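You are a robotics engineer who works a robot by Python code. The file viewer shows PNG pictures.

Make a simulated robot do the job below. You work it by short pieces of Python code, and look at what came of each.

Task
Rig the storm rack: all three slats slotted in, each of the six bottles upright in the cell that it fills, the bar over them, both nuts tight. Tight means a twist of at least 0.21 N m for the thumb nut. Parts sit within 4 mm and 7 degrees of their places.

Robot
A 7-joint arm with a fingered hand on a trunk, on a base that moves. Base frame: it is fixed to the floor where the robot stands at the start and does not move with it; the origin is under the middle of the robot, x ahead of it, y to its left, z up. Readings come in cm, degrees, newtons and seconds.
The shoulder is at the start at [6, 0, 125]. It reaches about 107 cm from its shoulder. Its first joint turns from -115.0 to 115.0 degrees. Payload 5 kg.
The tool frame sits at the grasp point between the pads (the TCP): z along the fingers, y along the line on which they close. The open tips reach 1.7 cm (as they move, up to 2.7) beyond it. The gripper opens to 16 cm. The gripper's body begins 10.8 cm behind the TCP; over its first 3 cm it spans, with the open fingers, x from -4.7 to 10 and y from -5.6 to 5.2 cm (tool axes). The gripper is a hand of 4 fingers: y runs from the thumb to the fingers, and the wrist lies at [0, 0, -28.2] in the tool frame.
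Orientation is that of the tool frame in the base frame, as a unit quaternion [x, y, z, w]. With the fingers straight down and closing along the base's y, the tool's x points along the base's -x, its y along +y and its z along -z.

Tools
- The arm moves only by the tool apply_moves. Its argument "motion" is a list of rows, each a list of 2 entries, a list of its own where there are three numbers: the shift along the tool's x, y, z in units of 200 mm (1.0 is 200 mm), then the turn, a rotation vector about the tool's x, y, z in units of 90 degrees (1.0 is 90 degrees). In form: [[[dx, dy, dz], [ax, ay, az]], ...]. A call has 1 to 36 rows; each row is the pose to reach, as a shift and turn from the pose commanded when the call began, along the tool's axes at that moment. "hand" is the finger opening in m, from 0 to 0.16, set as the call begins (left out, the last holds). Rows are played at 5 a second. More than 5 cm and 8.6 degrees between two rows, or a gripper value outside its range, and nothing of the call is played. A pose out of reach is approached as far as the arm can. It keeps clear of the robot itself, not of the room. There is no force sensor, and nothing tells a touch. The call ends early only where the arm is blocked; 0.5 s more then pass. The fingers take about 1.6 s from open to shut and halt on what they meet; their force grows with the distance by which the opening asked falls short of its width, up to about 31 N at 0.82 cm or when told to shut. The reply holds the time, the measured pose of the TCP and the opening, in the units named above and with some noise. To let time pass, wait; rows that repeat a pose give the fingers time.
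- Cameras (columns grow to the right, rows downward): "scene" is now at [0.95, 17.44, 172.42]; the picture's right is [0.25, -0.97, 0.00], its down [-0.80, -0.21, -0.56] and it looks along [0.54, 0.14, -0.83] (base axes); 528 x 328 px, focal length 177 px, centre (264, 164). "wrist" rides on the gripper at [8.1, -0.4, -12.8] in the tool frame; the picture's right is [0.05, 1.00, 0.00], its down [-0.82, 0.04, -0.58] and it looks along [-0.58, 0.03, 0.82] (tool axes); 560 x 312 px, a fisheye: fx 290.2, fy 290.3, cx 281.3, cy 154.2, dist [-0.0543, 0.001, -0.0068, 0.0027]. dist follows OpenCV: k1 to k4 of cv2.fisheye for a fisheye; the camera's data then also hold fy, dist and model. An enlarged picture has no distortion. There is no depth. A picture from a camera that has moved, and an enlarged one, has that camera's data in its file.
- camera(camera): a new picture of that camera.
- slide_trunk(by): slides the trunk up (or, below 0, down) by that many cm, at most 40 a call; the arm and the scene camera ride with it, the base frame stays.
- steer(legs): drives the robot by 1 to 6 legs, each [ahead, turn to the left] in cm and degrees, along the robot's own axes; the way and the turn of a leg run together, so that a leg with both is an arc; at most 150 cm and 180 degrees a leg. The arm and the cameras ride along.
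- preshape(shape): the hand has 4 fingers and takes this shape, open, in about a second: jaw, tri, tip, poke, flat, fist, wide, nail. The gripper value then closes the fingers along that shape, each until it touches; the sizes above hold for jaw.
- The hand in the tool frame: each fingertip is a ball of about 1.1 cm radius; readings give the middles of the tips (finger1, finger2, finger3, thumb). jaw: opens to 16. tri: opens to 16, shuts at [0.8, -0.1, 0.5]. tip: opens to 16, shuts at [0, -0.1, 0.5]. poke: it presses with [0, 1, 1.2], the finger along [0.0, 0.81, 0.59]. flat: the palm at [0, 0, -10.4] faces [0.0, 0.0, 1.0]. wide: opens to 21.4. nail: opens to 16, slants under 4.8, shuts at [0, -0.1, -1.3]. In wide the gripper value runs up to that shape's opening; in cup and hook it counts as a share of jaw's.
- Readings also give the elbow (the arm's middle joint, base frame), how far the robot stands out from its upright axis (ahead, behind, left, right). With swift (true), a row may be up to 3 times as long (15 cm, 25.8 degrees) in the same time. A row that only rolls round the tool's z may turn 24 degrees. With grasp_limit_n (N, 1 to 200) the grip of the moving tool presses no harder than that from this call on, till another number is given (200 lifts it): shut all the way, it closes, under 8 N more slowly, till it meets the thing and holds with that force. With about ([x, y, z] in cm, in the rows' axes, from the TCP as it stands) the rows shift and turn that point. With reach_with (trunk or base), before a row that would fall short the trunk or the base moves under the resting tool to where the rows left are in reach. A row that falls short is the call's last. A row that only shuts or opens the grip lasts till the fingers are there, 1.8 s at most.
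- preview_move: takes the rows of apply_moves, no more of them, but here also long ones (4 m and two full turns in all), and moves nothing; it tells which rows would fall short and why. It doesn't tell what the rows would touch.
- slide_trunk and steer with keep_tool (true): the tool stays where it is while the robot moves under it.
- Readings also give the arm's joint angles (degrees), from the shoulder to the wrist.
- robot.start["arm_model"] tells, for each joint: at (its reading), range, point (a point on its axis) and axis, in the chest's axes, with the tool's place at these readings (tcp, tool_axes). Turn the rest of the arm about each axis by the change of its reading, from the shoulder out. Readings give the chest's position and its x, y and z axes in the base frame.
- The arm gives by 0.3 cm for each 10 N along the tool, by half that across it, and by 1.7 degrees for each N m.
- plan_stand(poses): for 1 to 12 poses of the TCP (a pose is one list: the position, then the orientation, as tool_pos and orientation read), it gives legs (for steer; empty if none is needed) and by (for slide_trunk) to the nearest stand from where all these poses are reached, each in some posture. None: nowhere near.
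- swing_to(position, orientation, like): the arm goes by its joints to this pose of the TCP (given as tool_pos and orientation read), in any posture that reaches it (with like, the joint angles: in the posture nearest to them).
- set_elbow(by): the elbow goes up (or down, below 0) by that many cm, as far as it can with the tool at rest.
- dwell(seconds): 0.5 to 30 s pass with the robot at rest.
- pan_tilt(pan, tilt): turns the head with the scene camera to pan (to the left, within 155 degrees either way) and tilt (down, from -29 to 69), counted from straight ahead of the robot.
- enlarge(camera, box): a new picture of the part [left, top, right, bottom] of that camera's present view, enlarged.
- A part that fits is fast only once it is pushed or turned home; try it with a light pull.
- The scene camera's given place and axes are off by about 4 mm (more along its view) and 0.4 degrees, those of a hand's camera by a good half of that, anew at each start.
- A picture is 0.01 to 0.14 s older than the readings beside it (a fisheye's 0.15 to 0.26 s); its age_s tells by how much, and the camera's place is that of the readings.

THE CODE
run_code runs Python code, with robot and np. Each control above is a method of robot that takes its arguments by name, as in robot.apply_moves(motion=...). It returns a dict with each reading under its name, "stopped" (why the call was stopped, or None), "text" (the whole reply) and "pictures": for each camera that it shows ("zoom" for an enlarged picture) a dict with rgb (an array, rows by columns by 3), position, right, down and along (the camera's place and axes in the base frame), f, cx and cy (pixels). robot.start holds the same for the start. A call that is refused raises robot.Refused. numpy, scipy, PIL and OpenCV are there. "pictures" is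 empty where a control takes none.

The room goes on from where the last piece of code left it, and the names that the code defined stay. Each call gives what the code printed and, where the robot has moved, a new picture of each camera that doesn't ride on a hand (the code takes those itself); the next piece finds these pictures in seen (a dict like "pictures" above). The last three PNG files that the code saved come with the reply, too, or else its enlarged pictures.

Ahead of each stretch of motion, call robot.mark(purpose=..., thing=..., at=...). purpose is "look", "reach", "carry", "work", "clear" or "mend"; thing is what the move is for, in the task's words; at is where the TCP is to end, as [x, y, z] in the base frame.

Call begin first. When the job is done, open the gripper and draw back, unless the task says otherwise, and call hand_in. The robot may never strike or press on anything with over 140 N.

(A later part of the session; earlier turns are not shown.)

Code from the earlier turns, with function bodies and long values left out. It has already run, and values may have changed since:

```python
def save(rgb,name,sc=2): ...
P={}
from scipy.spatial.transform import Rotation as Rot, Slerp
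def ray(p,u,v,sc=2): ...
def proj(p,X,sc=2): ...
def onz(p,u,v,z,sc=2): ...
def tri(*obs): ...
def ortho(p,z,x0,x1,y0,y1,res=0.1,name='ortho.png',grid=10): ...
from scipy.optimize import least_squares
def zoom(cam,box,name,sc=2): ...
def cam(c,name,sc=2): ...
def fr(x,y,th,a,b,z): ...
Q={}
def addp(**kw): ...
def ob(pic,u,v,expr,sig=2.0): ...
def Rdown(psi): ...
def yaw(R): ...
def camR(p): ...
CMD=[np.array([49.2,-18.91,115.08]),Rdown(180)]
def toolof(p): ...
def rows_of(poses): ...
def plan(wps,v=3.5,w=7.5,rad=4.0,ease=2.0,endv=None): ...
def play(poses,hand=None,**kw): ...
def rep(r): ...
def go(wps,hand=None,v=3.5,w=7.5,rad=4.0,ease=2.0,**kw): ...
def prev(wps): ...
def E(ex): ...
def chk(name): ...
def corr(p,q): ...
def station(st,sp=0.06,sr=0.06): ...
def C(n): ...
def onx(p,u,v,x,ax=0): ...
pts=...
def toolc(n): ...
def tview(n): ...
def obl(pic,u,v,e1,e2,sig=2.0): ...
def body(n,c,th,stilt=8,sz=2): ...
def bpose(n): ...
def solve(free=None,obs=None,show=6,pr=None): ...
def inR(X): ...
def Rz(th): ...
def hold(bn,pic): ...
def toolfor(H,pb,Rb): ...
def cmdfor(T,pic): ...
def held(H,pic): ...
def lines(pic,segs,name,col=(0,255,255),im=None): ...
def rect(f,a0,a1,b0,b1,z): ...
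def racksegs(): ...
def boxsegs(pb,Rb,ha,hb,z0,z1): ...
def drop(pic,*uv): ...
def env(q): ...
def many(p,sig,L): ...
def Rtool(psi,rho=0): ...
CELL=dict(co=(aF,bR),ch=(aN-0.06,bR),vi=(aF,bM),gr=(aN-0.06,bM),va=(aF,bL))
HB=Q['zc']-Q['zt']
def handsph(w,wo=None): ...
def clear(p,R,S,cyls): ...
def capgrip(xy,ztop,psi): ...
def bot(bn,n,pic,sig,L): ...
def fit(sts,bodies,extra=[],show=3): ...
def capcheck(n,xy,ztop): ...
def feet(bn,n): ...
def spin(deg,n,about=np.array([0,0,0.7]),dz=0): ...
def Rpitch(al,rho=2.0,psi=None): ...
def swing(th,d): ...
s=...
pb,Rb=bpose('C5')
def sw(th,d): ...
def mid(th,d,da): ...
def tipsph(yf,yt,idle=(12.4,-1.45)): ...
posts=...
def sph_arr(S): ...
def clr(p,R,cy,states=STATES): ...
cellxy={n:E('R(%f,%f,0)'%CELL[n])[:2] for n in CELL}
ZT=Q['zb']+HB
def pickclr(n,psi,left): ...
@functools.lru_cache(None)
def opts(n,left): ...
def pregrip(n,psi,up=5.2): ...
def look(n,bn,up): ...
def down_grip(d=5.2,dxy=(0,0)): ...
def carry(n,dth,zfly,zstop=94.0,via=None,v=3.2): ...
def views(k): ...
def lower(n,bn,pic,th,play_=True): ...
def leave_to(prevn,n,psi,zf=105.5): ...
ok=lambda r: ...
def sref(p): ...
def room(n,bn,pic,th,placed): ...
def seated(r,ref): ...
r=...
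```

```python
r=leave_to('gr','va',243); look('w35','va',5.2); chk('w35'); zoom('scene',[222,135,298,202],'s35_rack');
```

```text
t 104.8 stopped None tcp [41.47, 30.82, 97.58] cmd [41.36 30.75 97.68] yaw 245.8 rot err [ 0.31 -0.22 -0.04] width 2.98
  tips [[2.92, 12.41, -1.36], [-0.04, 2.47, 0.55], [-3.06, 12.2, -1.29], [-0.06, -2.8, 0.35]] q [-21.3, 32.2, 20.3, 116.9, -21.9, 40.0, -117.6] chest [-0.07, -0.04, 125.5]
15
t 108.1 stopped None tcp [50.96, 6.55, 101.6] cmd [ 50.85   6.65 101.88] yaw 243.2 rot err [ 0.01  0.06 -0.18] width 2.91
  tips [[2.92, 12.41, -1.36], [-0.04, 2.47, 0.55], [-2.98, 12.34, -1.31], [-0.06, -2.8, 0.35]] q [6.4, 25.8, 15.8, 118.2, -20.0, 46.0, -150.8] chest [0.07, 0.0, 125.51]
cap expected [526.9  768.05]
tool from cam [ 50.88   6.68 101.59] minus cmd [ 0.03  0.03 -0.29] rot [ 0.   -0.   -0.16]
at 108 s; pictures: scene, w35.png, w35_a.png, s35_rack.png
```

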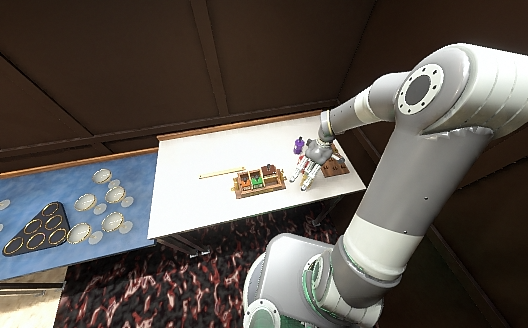

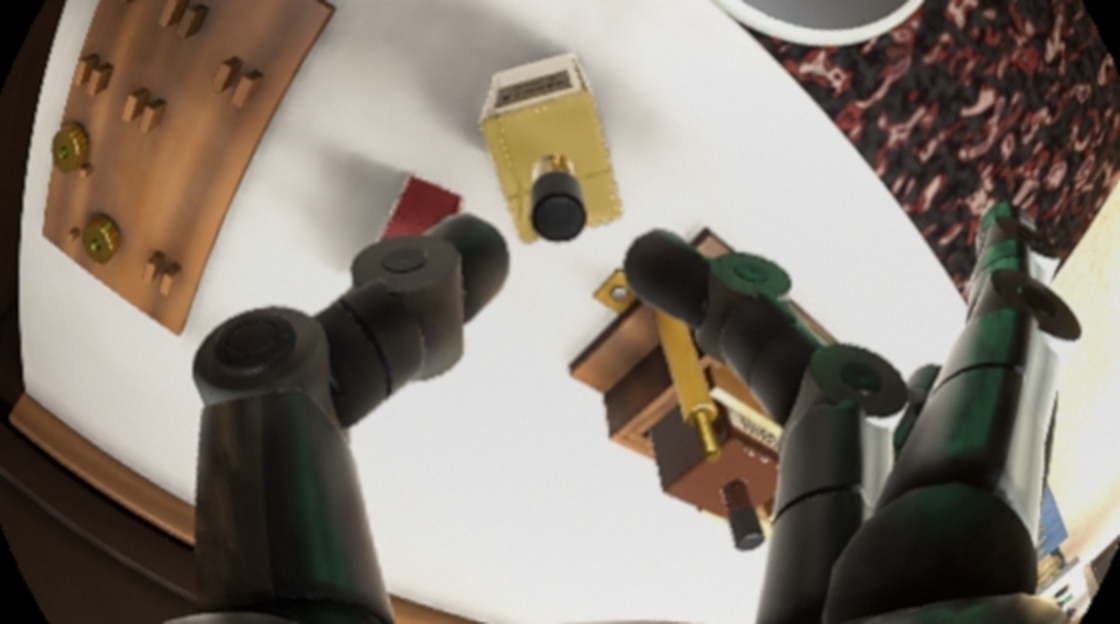

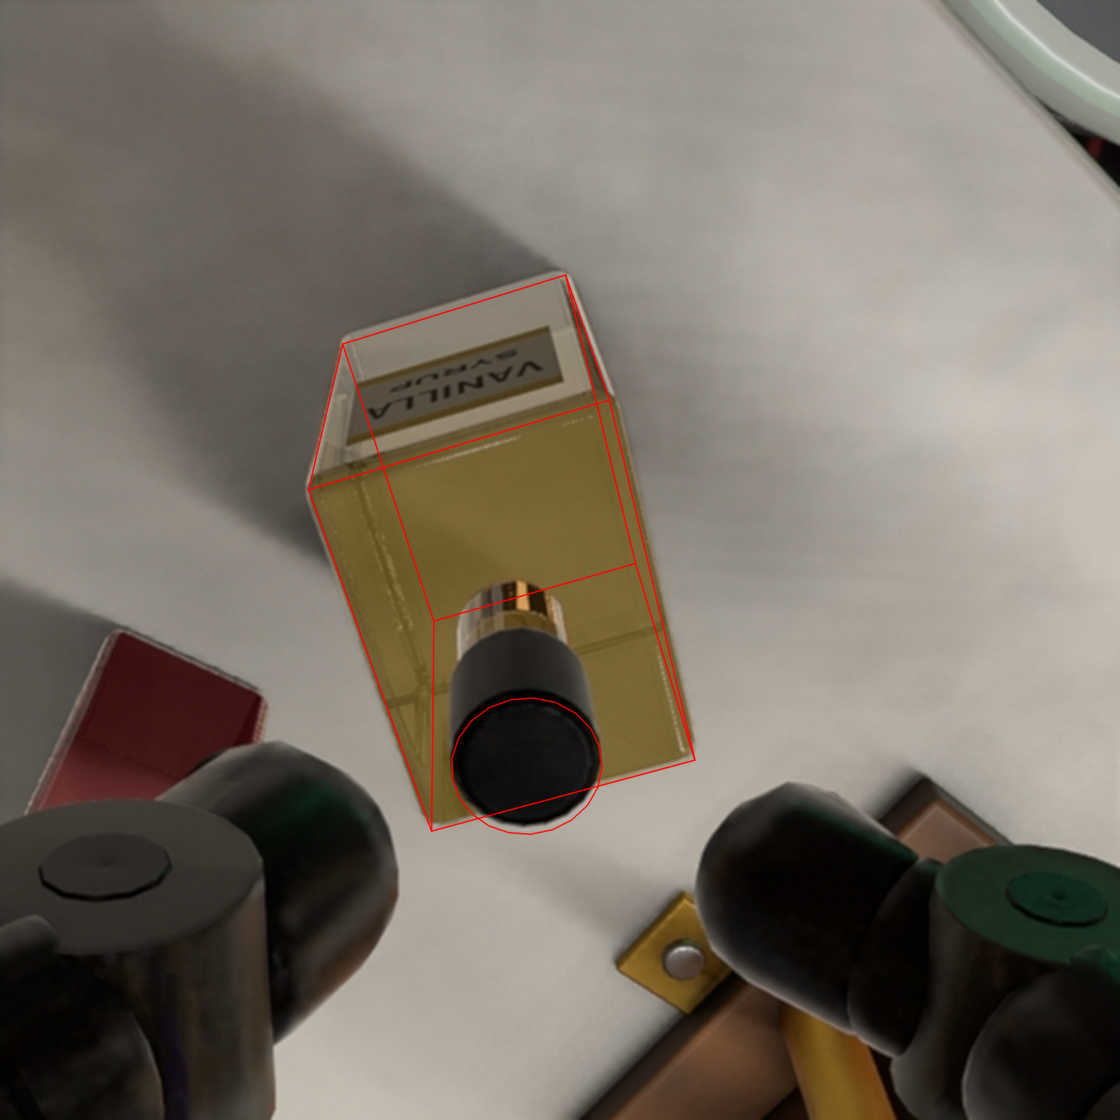

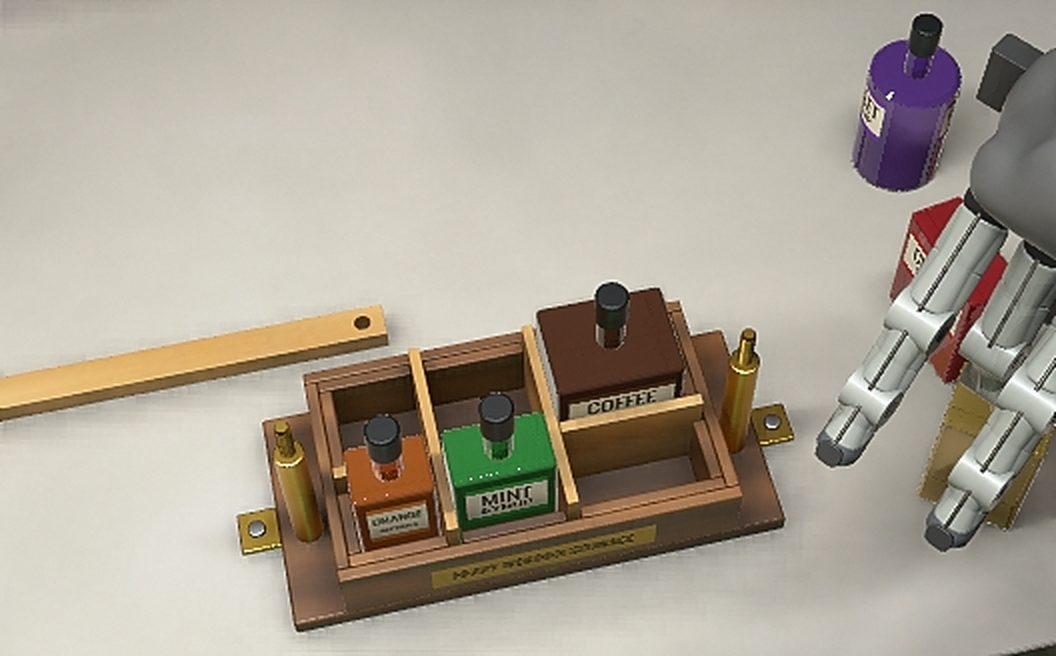

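```python
r=down_grip(5.1)
if ok(r):
    r=carry('va',-62.15-Q['vath'],102.5,v=3.6); views(36)
else: cam('wrist','w36x')
```

```text
t 109.7 stopped None tcp [50.81, 6.66, 96.38] cmd [50.85  6.65 96.78] yaw 243.2 rot err [ 0.01  0.06 -0.18] width 2.91
  tips [[2.92, 12.41, -1.36], [-0.04, 2.47, 0.55], [-2.98, 12.34, -1.31], [-0.06, -2.8, 0.35]] q [5.1, 32.0, 14.3, 118.7, -20.7, 38.4, -146.5] chest [0.1, 0.0, 125.51]
t 111.0 stopped None tcp [50.94, 6.47, 96.39] cmd [50.85  6.65 96.78] yaw 243.2 rot err [ 0.37  0.14 -0.18] width 1.27
  tips [[3.0, 11.79, -0.9], [0.08, 1.58, 0.59], [-3.08, 11.62, -0.84], [-0.03, -1.97, 0.36]] q [4.9, 31.8, 14.2, 118.8, -20.8, 38.2, -146.3] chest [0.1, 0.0, 125.51]
22
t 115.7 stopped None tcp [43.36, 38.45, 104.51] cmd [ 43.38  38.46 104.69] yaw 189.5 rot err [-0.11  0.09 -0.  ] width 1.0
  tips [[3.04, 9.61, 0.39], [0.02, 1.48, 0.62], [-3.06, 9.55, 0.4], [-0.04, -1.65, 0.39]] q [-29.9, 29.6, 18.1, 106.1, -22.6, 51.4, -61.0] chest [0.12, -0.09, 125.39]
tool from cam [ 43.31  38.63 104.58] minus cmd [-0.07  0.17 -0.11] rot [-0.05  0.08 -0.04]
at 116 s; pictures: scene, w36.png, w36_a.png, s36_rack.png
```

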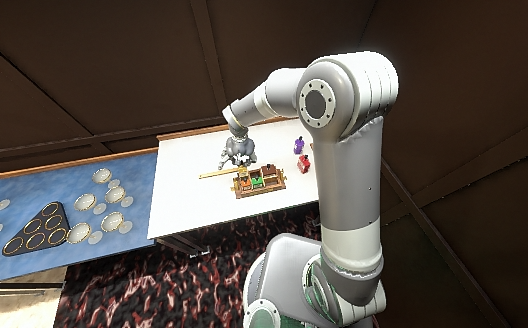

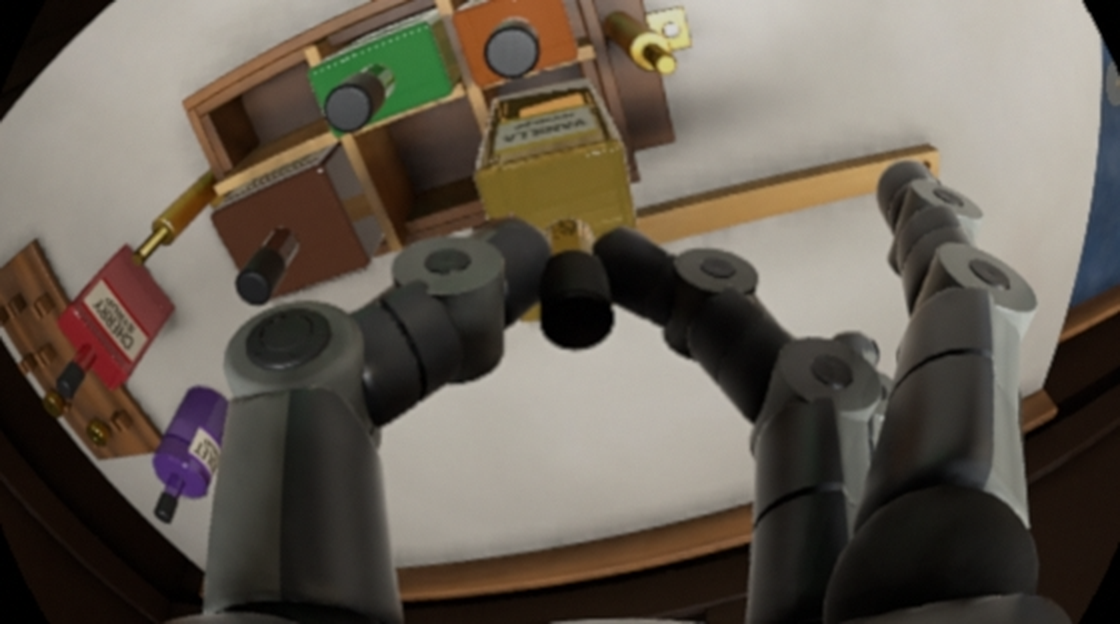

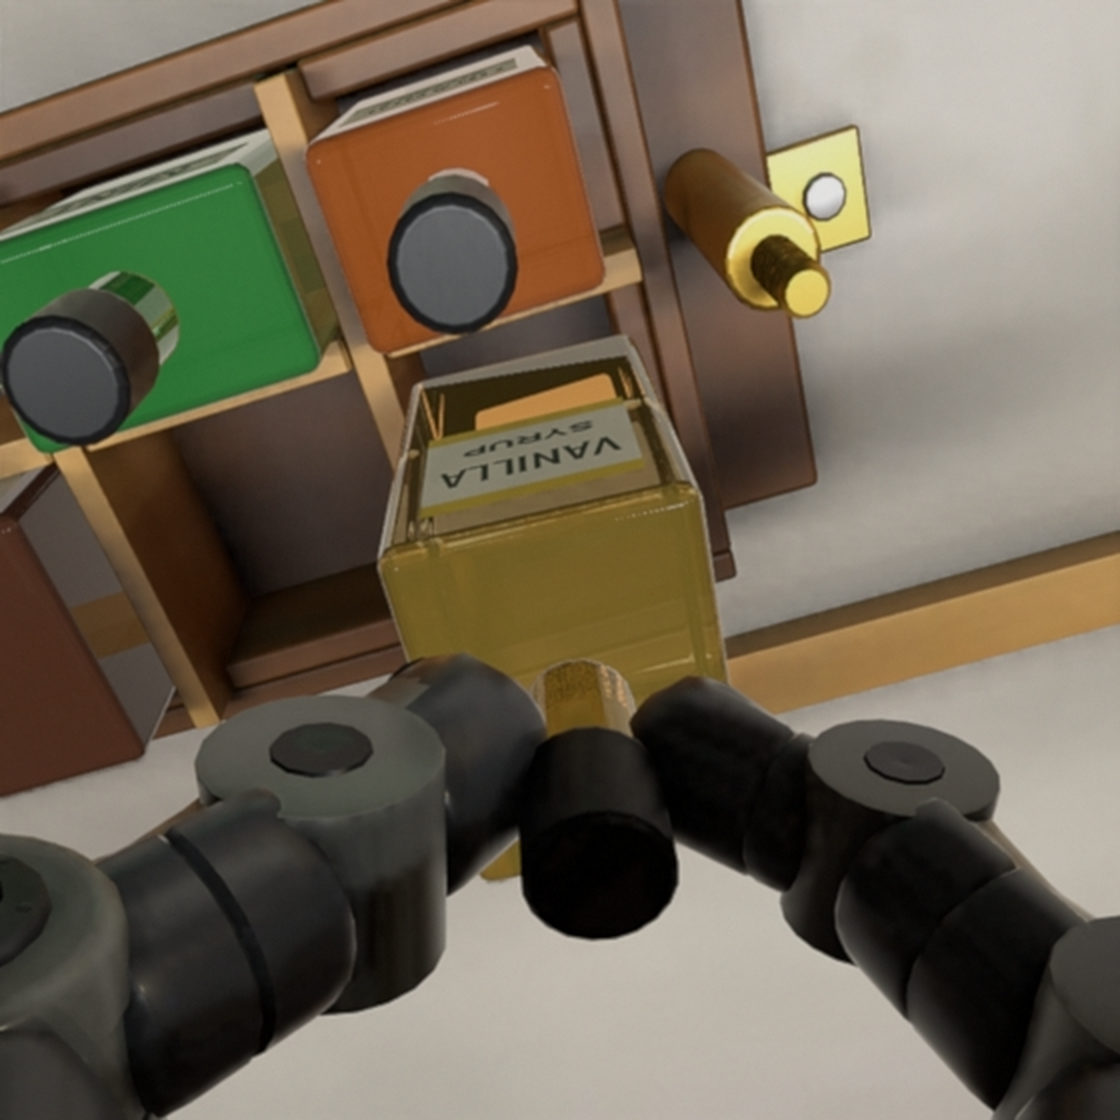

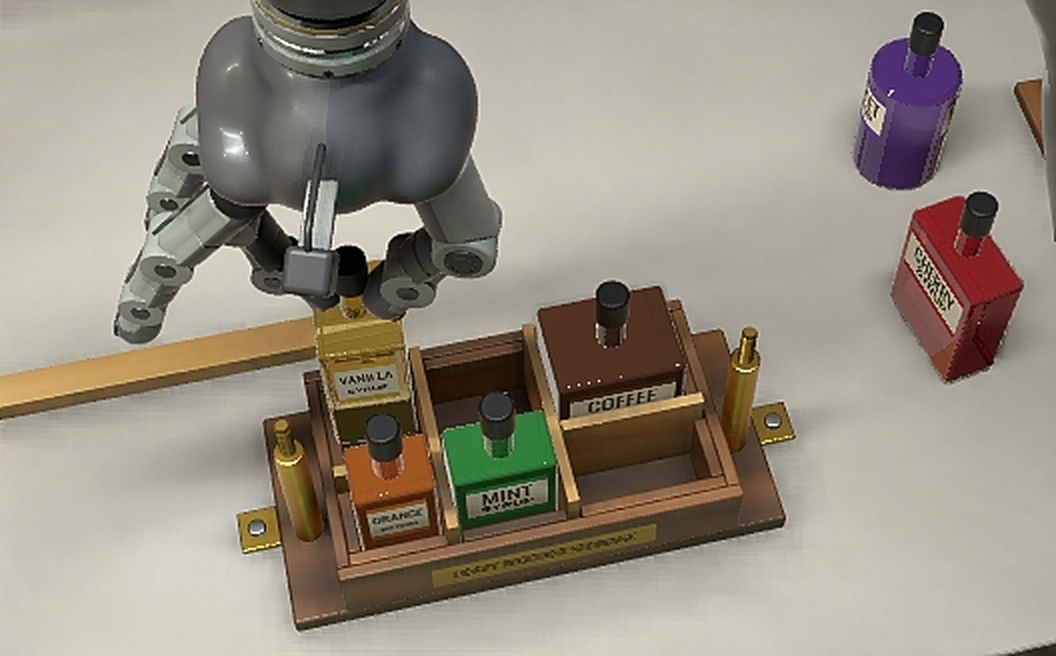

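```python
body('V1',E('R(2.1,7,106.5)'),-62.15)
bot('V1','va','w36_a',4,[(628,333,-1,-1,'f'),(414,386,1,-1,'f'),(698,486,-1,-1,'s'),(376,557,1,-1,'s'),(483,883,1,1,'s'),(601,885,0,0,'c')])
obl('w36_a',728,680,'V1(-vaA,-vaB,zh-zc)','V1(-vaA,vaB,zh-zc)',4)
bot('V1','va','s36_rack',2.2,[(316,358,-1,-1,'s'),(404,343,1,-1,'s'),(349,258,0,0,'c')])
many('w36_a',3,[(807,293,'R(ap,Bp,zp)'),(773,258,'R(ap,Bp,zs)'),(825,196,'R(0,Bs,zsc)'),(818,484,'R(A0,B0,zb)'),(737,577,'R(A0,B1,zw)'),(580,14,'R(-Ai,Bi+lt,zw)')])
many('w36',1.5,[(143,256,'R(ap,-Bp,zp)'),(183,104,'R(-A0,-B1,zw)')])
sref('s36_rack')
fit(['w36','s36'],['V1']); feet('V1','va')
lower('va','V1','w36',Q['rth']-90,False); print(room('va','V1','w36',Q['rth']-90,['co','or','gr']))
print('orange',inR(onz(C('w36_a'),452,264,ZT)),inR(tri((C('w36_a'),452,264),(C('s36_rack'),382,430))[0]),'mint',inR(onz(C('w36_a'),62,384,ZT)),'coffee',inR(onz(C('w36'),253,286,ZT)))
```

```text
w36_dx=0.06±0.05, w36_ex=-0.01±0.09, w36_dy=-0.04±0.05, w36_ey=-0.09±0.10, w36_dz=0.24±0.08, w36_ez=-0.06±0.10, s36_dx=0.01±0.05, s36_ex=-0.01±0.03, s36_dy=-0.00±0.04, s36_ey=-0.02±0.03, s36_dz=0.01±0.05, s36_ez=-0.00±0.04, V1x=43.30±0.09, V1y=38.68±0.05, V1z=107.03±0.15, V1th=-65.61±0.56, V1pi=-0.18±0.35, V1ro=0.37±0.41
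rms 1.1008056885791153
w36 (143, 256) R(ap,-Bp,zp) [-4.07  2.86]
s36_rack (349, 258) V1(0,0,0) [-3.2  -1.85]
w36 (183, 104) R(-A0,-B1,zw) [-0.14 -2.45]
-1 -1 [-0.33  9.43 94.6 ]
-1 1 [ 4.88  9.12 94.63]
1 -1 [-0.58  5.43 94.61]
1 1 [ 4.64  5.12 94.64]
cap [  2.08   7.32 107.03] cell (np.float64(2.1051539254123752), np.float64(7.067748498156749))
shift [ 0.13 -0.2  -1.12] turn [-0.01  0.41  3.46] hold [ 0.08  0.23 -2.2 ]
({'co': 4.78, 'or': 3.03, 'gr': 1.88}, 2.75)
orange [-3.03  7.14 99.56] [-3.02  7.15 99.52] mint [-3.08  1.44 99.56] coffee [ 1.89 -5.53 99.56]
at 116 s; pictures: none, as the robot has not moved
```

```python
r=lower('va','V1','w36',Q['rth']-90)
cam('wrist','w37');
```

```text
shift [ 0.13 -0.2  -1.12] turn [-0.01  0.41  3.46] hold [ 0.08  0.23 -2.2 ]
t 118.3 stopped None tcp [43.49, 38.23, 97.69] cmd [43.52 38.26 97.41] yaw 193.2 rot err [ 0.16 -0.15 -0.24] width 1.03
  tips [[3.04, 9.61, 0.39], [0.02, 1.48, 0.62], [-3.06, 9.55, 0.4], [-0.04, -1.5, 0.24]] q [-30.4, 37.0, 17.1, 106.7, -23.8, 42.9, -60.2] chest [-0.03, -0.08, 125.38]
at 118 s; pictures: scene, w37.png
```

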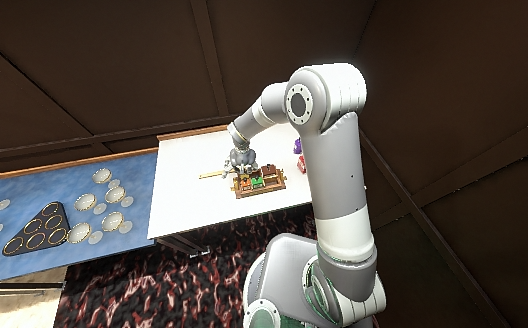

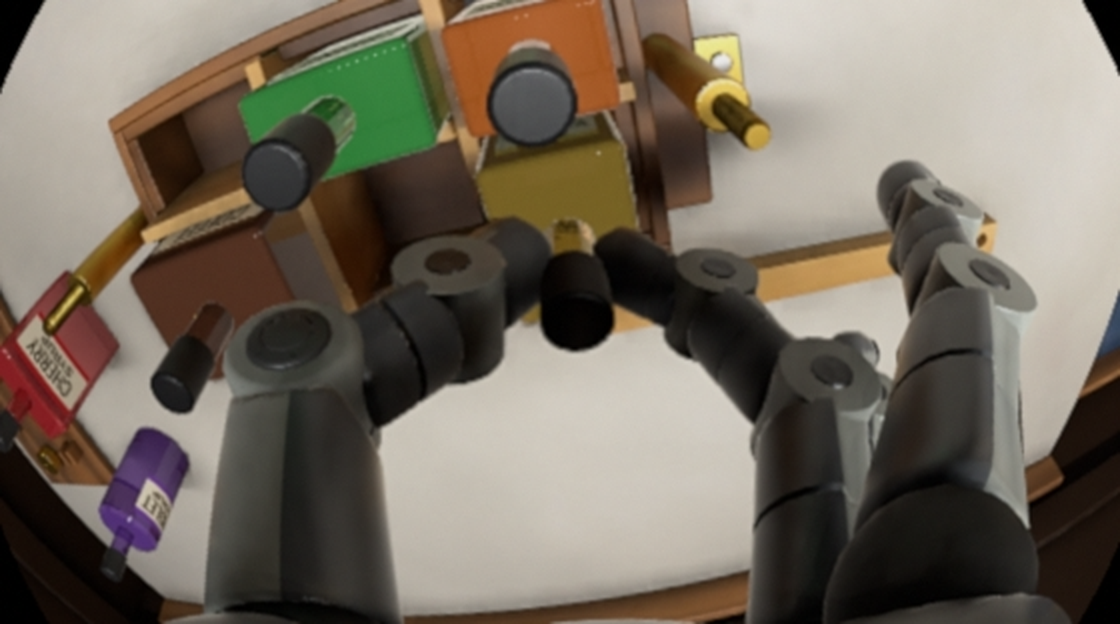

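```python
r=leave_to('va','vi',185); look('w38','vi',5.2); chk('w38'); zoom('scene',[222,135,298,202],'s38_rack');
```

```text
t 119.8 stopped None tcp [43.52, 38.21, 97.15] cmd [43.52 38.26 97.41] yaw 193.2 rot err [ 0.05 -0.16 -0.24] width 3.12
  tips [[3.04, 12.18, -1.15], [0.09, 2.6, 0.58], [-2.99, 12.3, -1.43], [-0.12, -2.75, 0.34]] q [-30.4, 37.3, 17.0, 106.8, -23.8, 42.4, -59.9] chest [-0.06, 0.09, 125.39]
18
t 123.9 stopped None tcp [72.84, 14.21, 101.87] cmd [ 72.9   14.38 101.88] yaw 185.3 rot err [-0.09 -0.13 -0.28] width 3.11
  tips [[3.01, 12.3, -1.37], [0.09, 2.6, 0.58], [-3.02, 12.35, -1.52], [-0.12, -2.75, 0.34]] q [-3.9, 51.3, 11.8, 70.6, -26.1, 68.7, -99.0] chest [-0.07, -0.03, 125.5]
cap expected [540.39 758.47]
tool from cam [ 72.88  14.26 101.92] minus cmd [-0.02 -0.12  0.04] rot [-0.02 -0.23 -0.38]
at 124 s; pictures: scene, w38.png, w38_a.png, s38_rack.png
```

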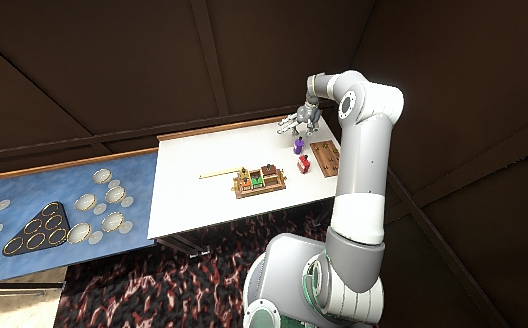

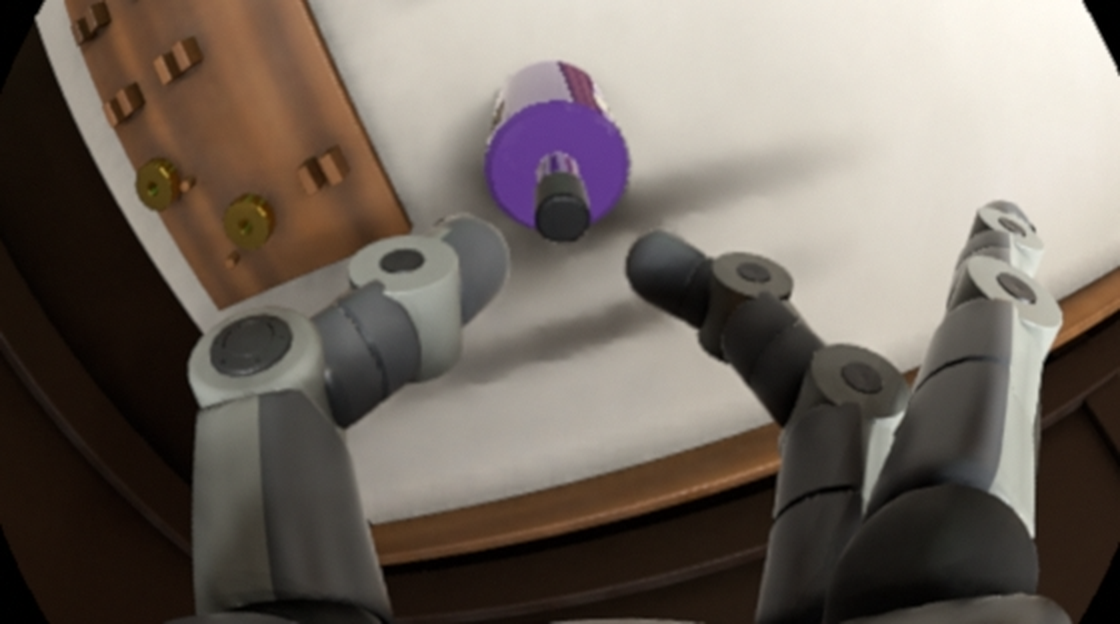

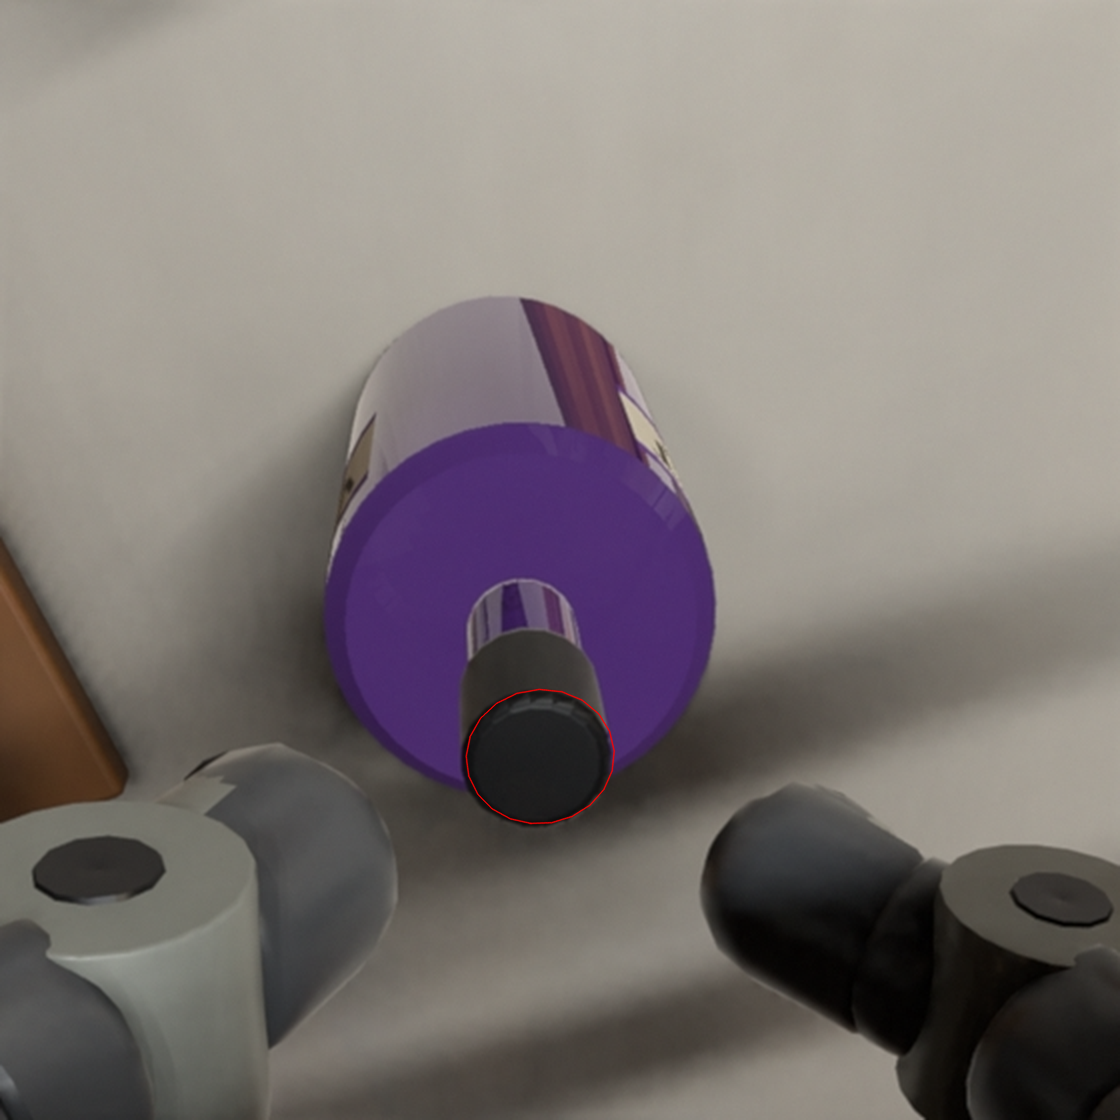

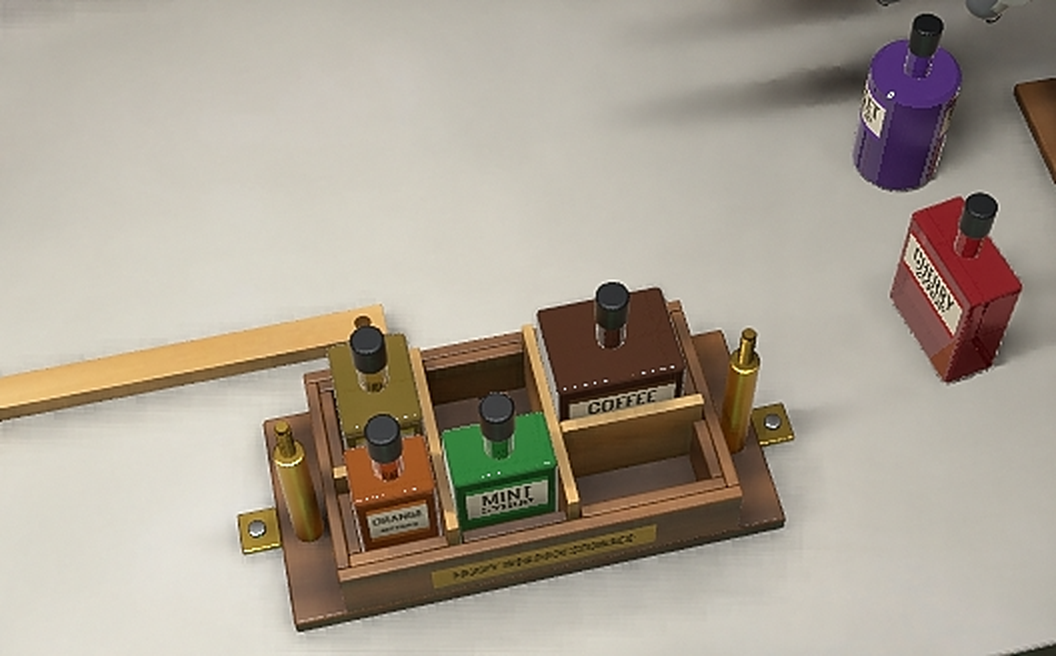

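```python
r=down_grip(5.2)
if ok(r):
    r=carry('vi',-17,98.0,via=E('R(12,0,0)'),v=3.6); views(39)
else: cam('wrist','w39x')
```

```text
t 125.4 stopped None tcp [72.84, 14.23, 96.53] cmd [72.9  14.38 96.68] yaw 185.3 rot err [-0.09 -0.13 -0.28] width 3.11
  tips [[3.01, 12.3, -1.37], [0.09, 2.6, 0.58], [-3.02, 12.35, -1.52], [-0.12, -2.75, 0.34]] q [-4.0, 55.6, 11.7, 70.9, -25.4, 63.3, -96.9] chest [-0.06, -0.02, 125.5]
t 127.7 stopped None tcp [72.89, 14.26, 96.53] cmd [72.9  14.38 96.68] yaw 185.3 rot err [-0.09 -0.13 -0.28] width 1.22
  tips [[3.06, 10.33, 0.15], [0.03, 1.37, 0.44], [-3.03, 9.93, 0.31], [-0.05, -1.74, 0.22]] q [-4.0, 55.6, 11.8, 70.8, -25.4, 63.3, -96.9] chest [-0.03, -0.02, 125.49]
19
t 131.9 stopped None tcp [46.19, 33.46, 104.35] cmd [ 46.07  33.41 104.69] yaw 168.1 rot err [-0.2   0.22 -0.05] width 1.22
  tips [[2.98, 10.35, 0.05], [0.03, 1.37, 0.44], [-3.02, 9.77, 0.43], [-0.09, -1.8, 0.31]] q [-27.4, 27.4, 13.4, 109.5, -18.6, 48.3, -47.2] chest [-0.05, 0.01, 125.5]
tool from cam [ 46.22  33.41 104.39] minus cmd [ 0.15 -0.01 -0.29] rot [-0.25  0.09 -0.15]
at 132 s; pictures: scene, w39.png, w39_a.png, s39_rack.png
```

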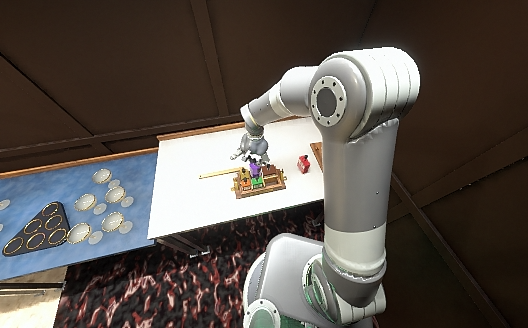

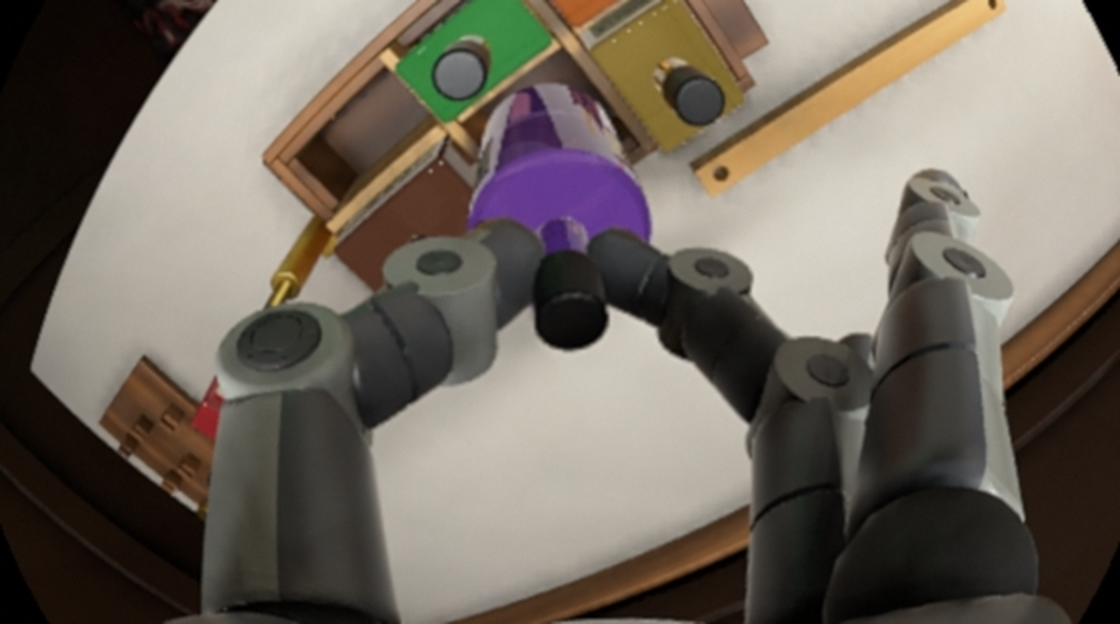

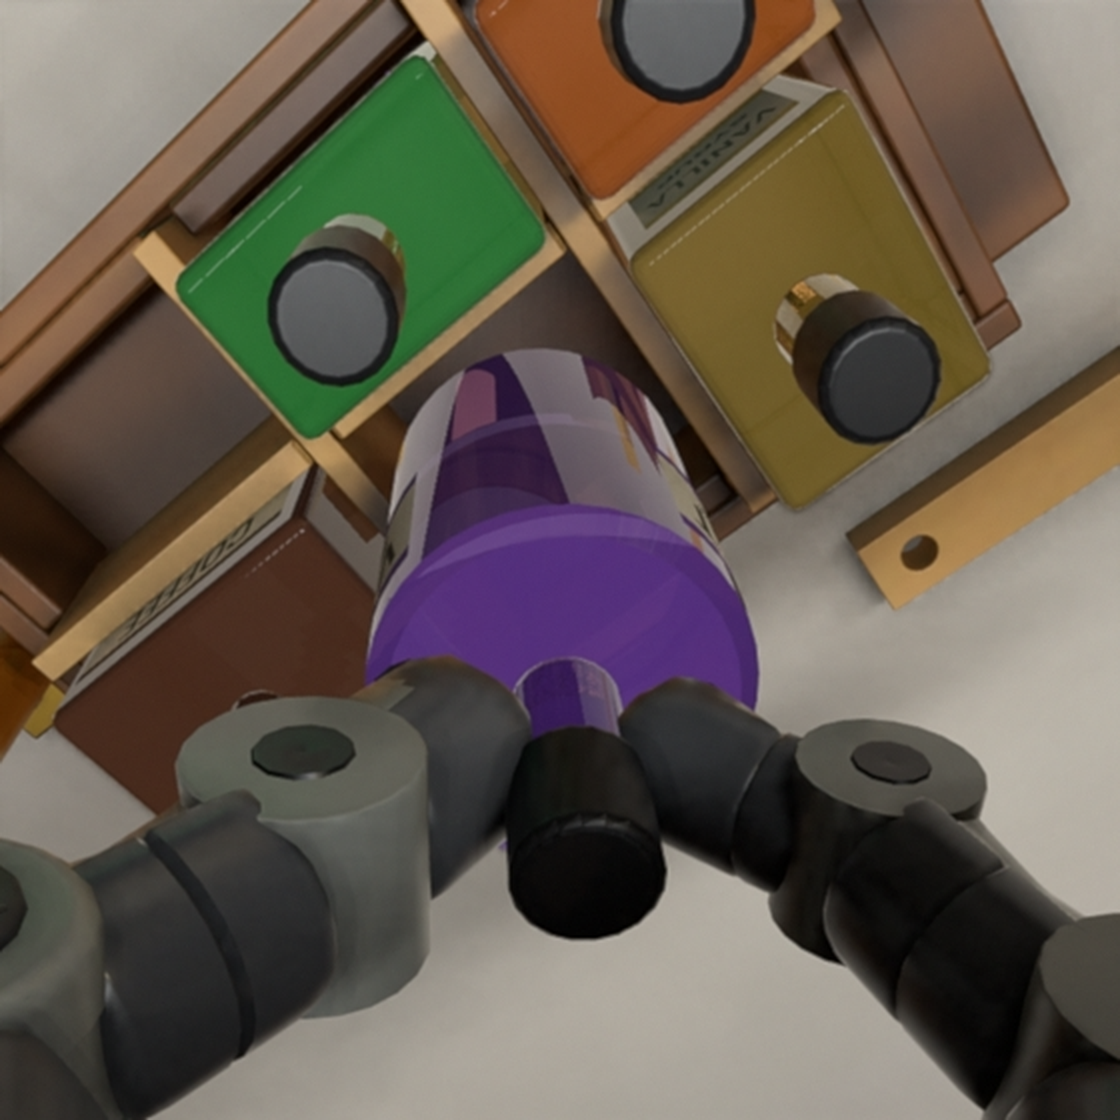

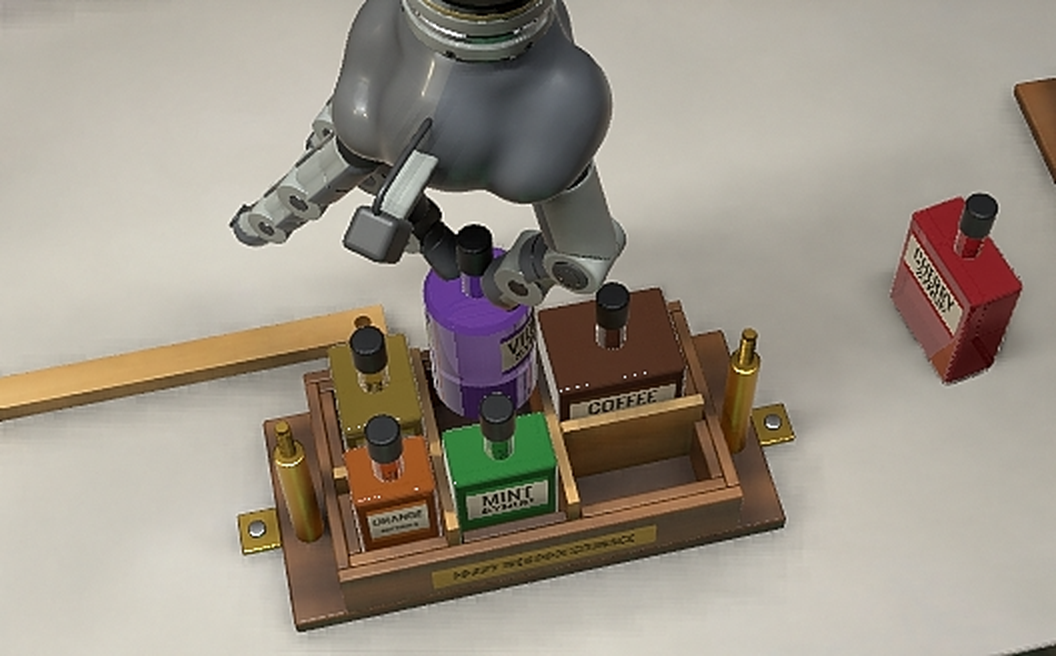

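```python
print(CMD[0], yaw(CMD[1]))
```

```text
[ 46.07  33.41 104.69] 168.0
at 132 s; pictures: none, as the robot has not moved
```

View /workdir/runs/start0/w39_a.png

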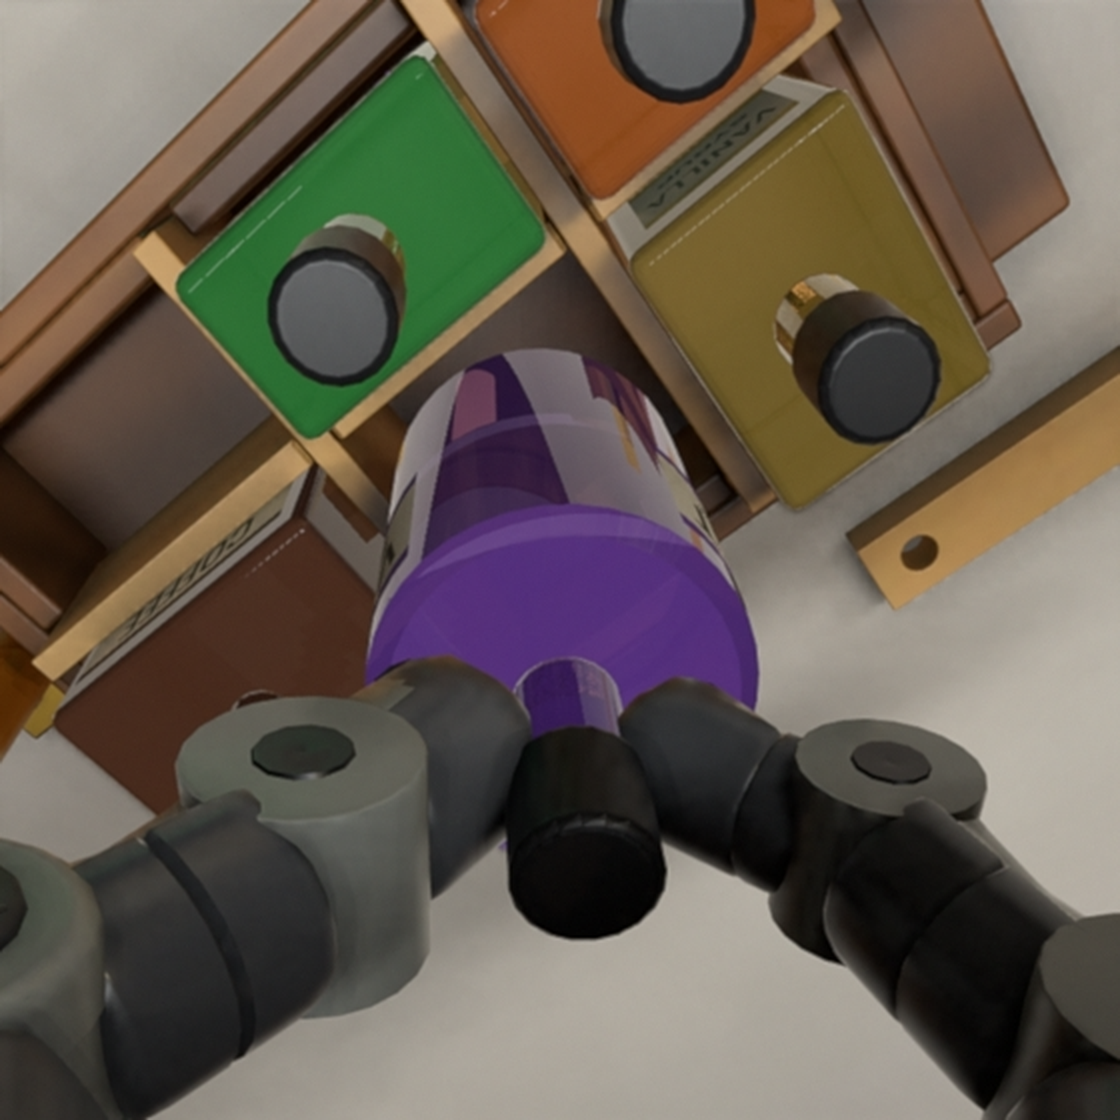

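View /workdir/runs/start0/s39_rack.png

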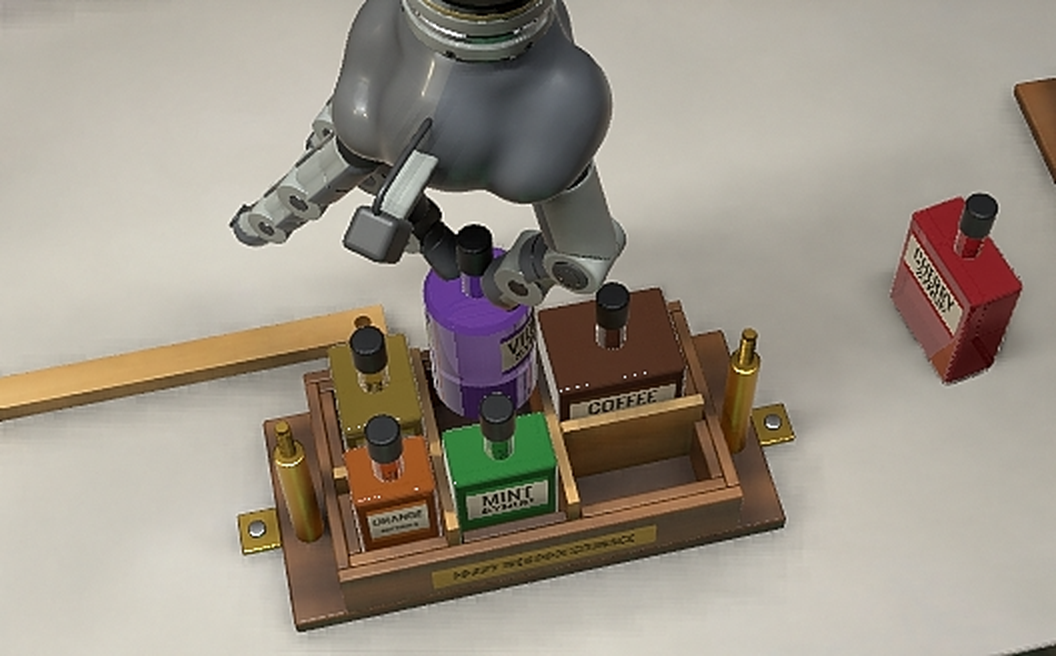

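```python
many('w39_a',2,[(1071,203,'R(A0,B0,zb)'),(1022,325,'R(A0,B1,zw)'),(919,552,'BAR(0,-barH,zbar)'),(63,615,'R(sa-sw/2,-Bi,zw)')])
sref('s39_rack')
fit(['w39','s39'],[])
for nm,uv in(('mint',(333,317)),('van',(881,382))): print(nm,inR(onz(C('w39_a'),uv,ZT)) if True else 0)
def circ(pb,Rb,z,r,n=180):
    a=np.linspace(0,2*np.pi,n); return pb+np.stack([r*np.cos(a),r*np.sin(a),z+0*a],1)@Rb.T
pts={'w39_a':{'f':[(540,348),(470,364),(612,362),(430,398),(650,395)],'s':[(570,505),(450,533),(690,548),(367,680),(759,680),(395,590),(740,610)]},
     's39_rack':{'f':[(478,416)],'s':[(423,291)]}}
def resv(x):
    pb=x[:3]; Rb=Rot.from_euler('ZYX',[Q['rth'],x[3],x[4]],degrees=True).as_matrix(); r=[]
    for p,d in pts.items():
        c=C(p)
        for l,L in d.items():
            X=proj(c,circ(pb,Rb,{'f':-HB,'s':Q['zh']-Q['zc']}[l],x[5],720))
            r+=[np.linalg.norm(X-uv,axis=1).min()/2 for uv in L]
    r+=list((proj(C('w39_a'),pb)-(587,885))/3)+list((proj(C('s39_rack'),pb)-(474,237))/1.5)+[(x[5]-2.62)/0.05]
    return np.array(r)
s=least_squares(resv,[46.1,33.4,106.7,0,0,2.6],diff_step=1e-4,x_scale=[.1,.1,.1,1,1,.1]); print(s.x,np.round(s.fun,1))
body('I1',s.x[:3],Q['rth']); Q['I1pi'],Q['I1ro']=s.x[3:5]
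pb,Rb=bpose('I1'); print('cap',inR(pb),'foot',inR(pb-HB*Rb[:,2]),CELL['vi'])
for p in pts:
    S=[]
    for z in(-HB,Q['zh']-Q['zc']):
        X=circ(pb,Rb,z,s.x[5],40); S+=list(zip(X[:-1],X[1:]))
    X=circ(pb,Rb,0,0.87,40); S+=list(zip(X[:-1],X[1:]))
    lines(p,S+racksegs(),p+'_o.png')
lower('vi','I1','w39',Q['rth'],play_=False)
```

```text
w39_dx=0.01±0.05, w39_ex=0.05±0.09, w39_dy=0.06±0.06, w39_ey=-0.02±0.09, w39_dz=-0.00±0.06, w39_ez=-0.07±0.09, s39_dx=-0.00±0.05, s39_ex=-0.01±0.03, s39_dy=-0.01±0.04, s39_ey=0.00±0.03, s39_dz=-0.00±0.05, s39_ez=-0.00±0.04
rms 0.8809640509600076
w39_a (1071, 203) R(A0,B0,zb) [-0.18  2.75]
s39_rack (296, 621) R(-A0,B0,zb) [-0.4   2.43]
w39_a (63, 615) R(sa-sw/2,-Bi,zw) [-0.46 -1.88]
Traceback (most recent call last):
  File "code76", line 4, in <module>
    for nm,uv in(('mint',(333,317)),('van',(881,382))): print(nm,inR(onz(C('w39_a'),uv,ZT)) if True else 0)
                                                                     ~~~^^^^^^^^^^^^^^^^^^
TypeError: onz() missing 1 required positional argument: 'z'
at 132 s; pictures: none, as the robot has not moved
```

```python
for nm,uv in(('mint',(333,317)),('van',(881,382))): print(nm,inR(onz(C('w39_a'),*uv,ZT)))
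def circ(pb,Rb,z,r,n=180):
    a=np.linspace(0,2*np.pi,n); return pb+np.stack([r*np.cos(a),r*np.sin(a),z+0*a],1)@Rb.T
pts={'w39_a':{'f':[(540,348),(470,364),(612,362),(430,398),(650,395)],'s':[(570,505),(450,533),(690,548),(367,680),(759,680),(395,590),(740,610)]},
     's39_rack':{'f':[(478,416)],'s':[(423,291)]}}
def resv(x):
    pb=x[:3]; Rb=Rot.from_euler('ZYX',[Q['rth'],x[3],x[4]],degrees=True).as_matrix(); r=[]
    for p,d in pts.items():
        c=C(p)
        for l,L in d.items():
            X=proj(c,circ(pb,Rb,{'f':-HB,'s':Q['zh']-Q['zc']}[l],x[5],2000))
            r+=[np.linalg.norm(X-uv,axis=1).min()/2 for uv in L]
    r+=list((proj(C('w39_a'),pb)-(587,885))/3)+list((proj(C('s39_rack'),pb)-(474,237))/1.5)+[(x[5]-2.62)/0.05]
    return np.array(r)
s=least_squares(resv,[46.1,33.4,106.7,0.1,0.1,2.6],diff_step=1e-4,x_scale=[.1,.1,.1,1,1,.1]); print(s.x,np.round(s.fun,1))
body('I1',s.x[:3],Q['rth']); Q['I1pi'],Q['I1ro']=s.x[3:5]
pb,Rb=bpose('I1'); print('cap',inR(pb),'foot',inR(pb-HB*Rb[:,2]),CELL['vi'])
for p in pts:
    S=[]
    for z in(-HB,Q['zh']-Q['zc']):
        X=circ(pb,Rb,z,s.x[5],40); S+=list(zip(X[:-1],X[1:]))
    X=circ(pb,Rb,0,0.87,40); S+=list(zip(X[:-1],X[1:]))
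    lines(p,S+racksegs(),p+'_o.png')
lower('vi','I1','w39',Q['rth'],play_=False)
```

```text
mint [-3.07  1.58 99.56]
van [ 2.23  7.04 99.56]
[ 45.92  33.39 106.89  -0.32   0.05   2.6 ] [ 1.6  0.1  0.9  0.6  0.7  0.4  2.5  0.8  1.5  0.3  0.2  1.3  0.8  0.6 -2.  -0.9 -1.5  0.3 -0.4]
cap [  1.92   1.42 106.89] foot [ 1.99  1.43 94.47] (np.float64(2.1051539254123752), np.float64(1.3552523261876344))
shift [ 0.18  0.02 -0.98] turn [-0.2   0.26 -0.  ] hold [ 0.3 -0.  -2.5]
at 132 s; pictures: w39_a_o.png, s39_rack_o.png
```

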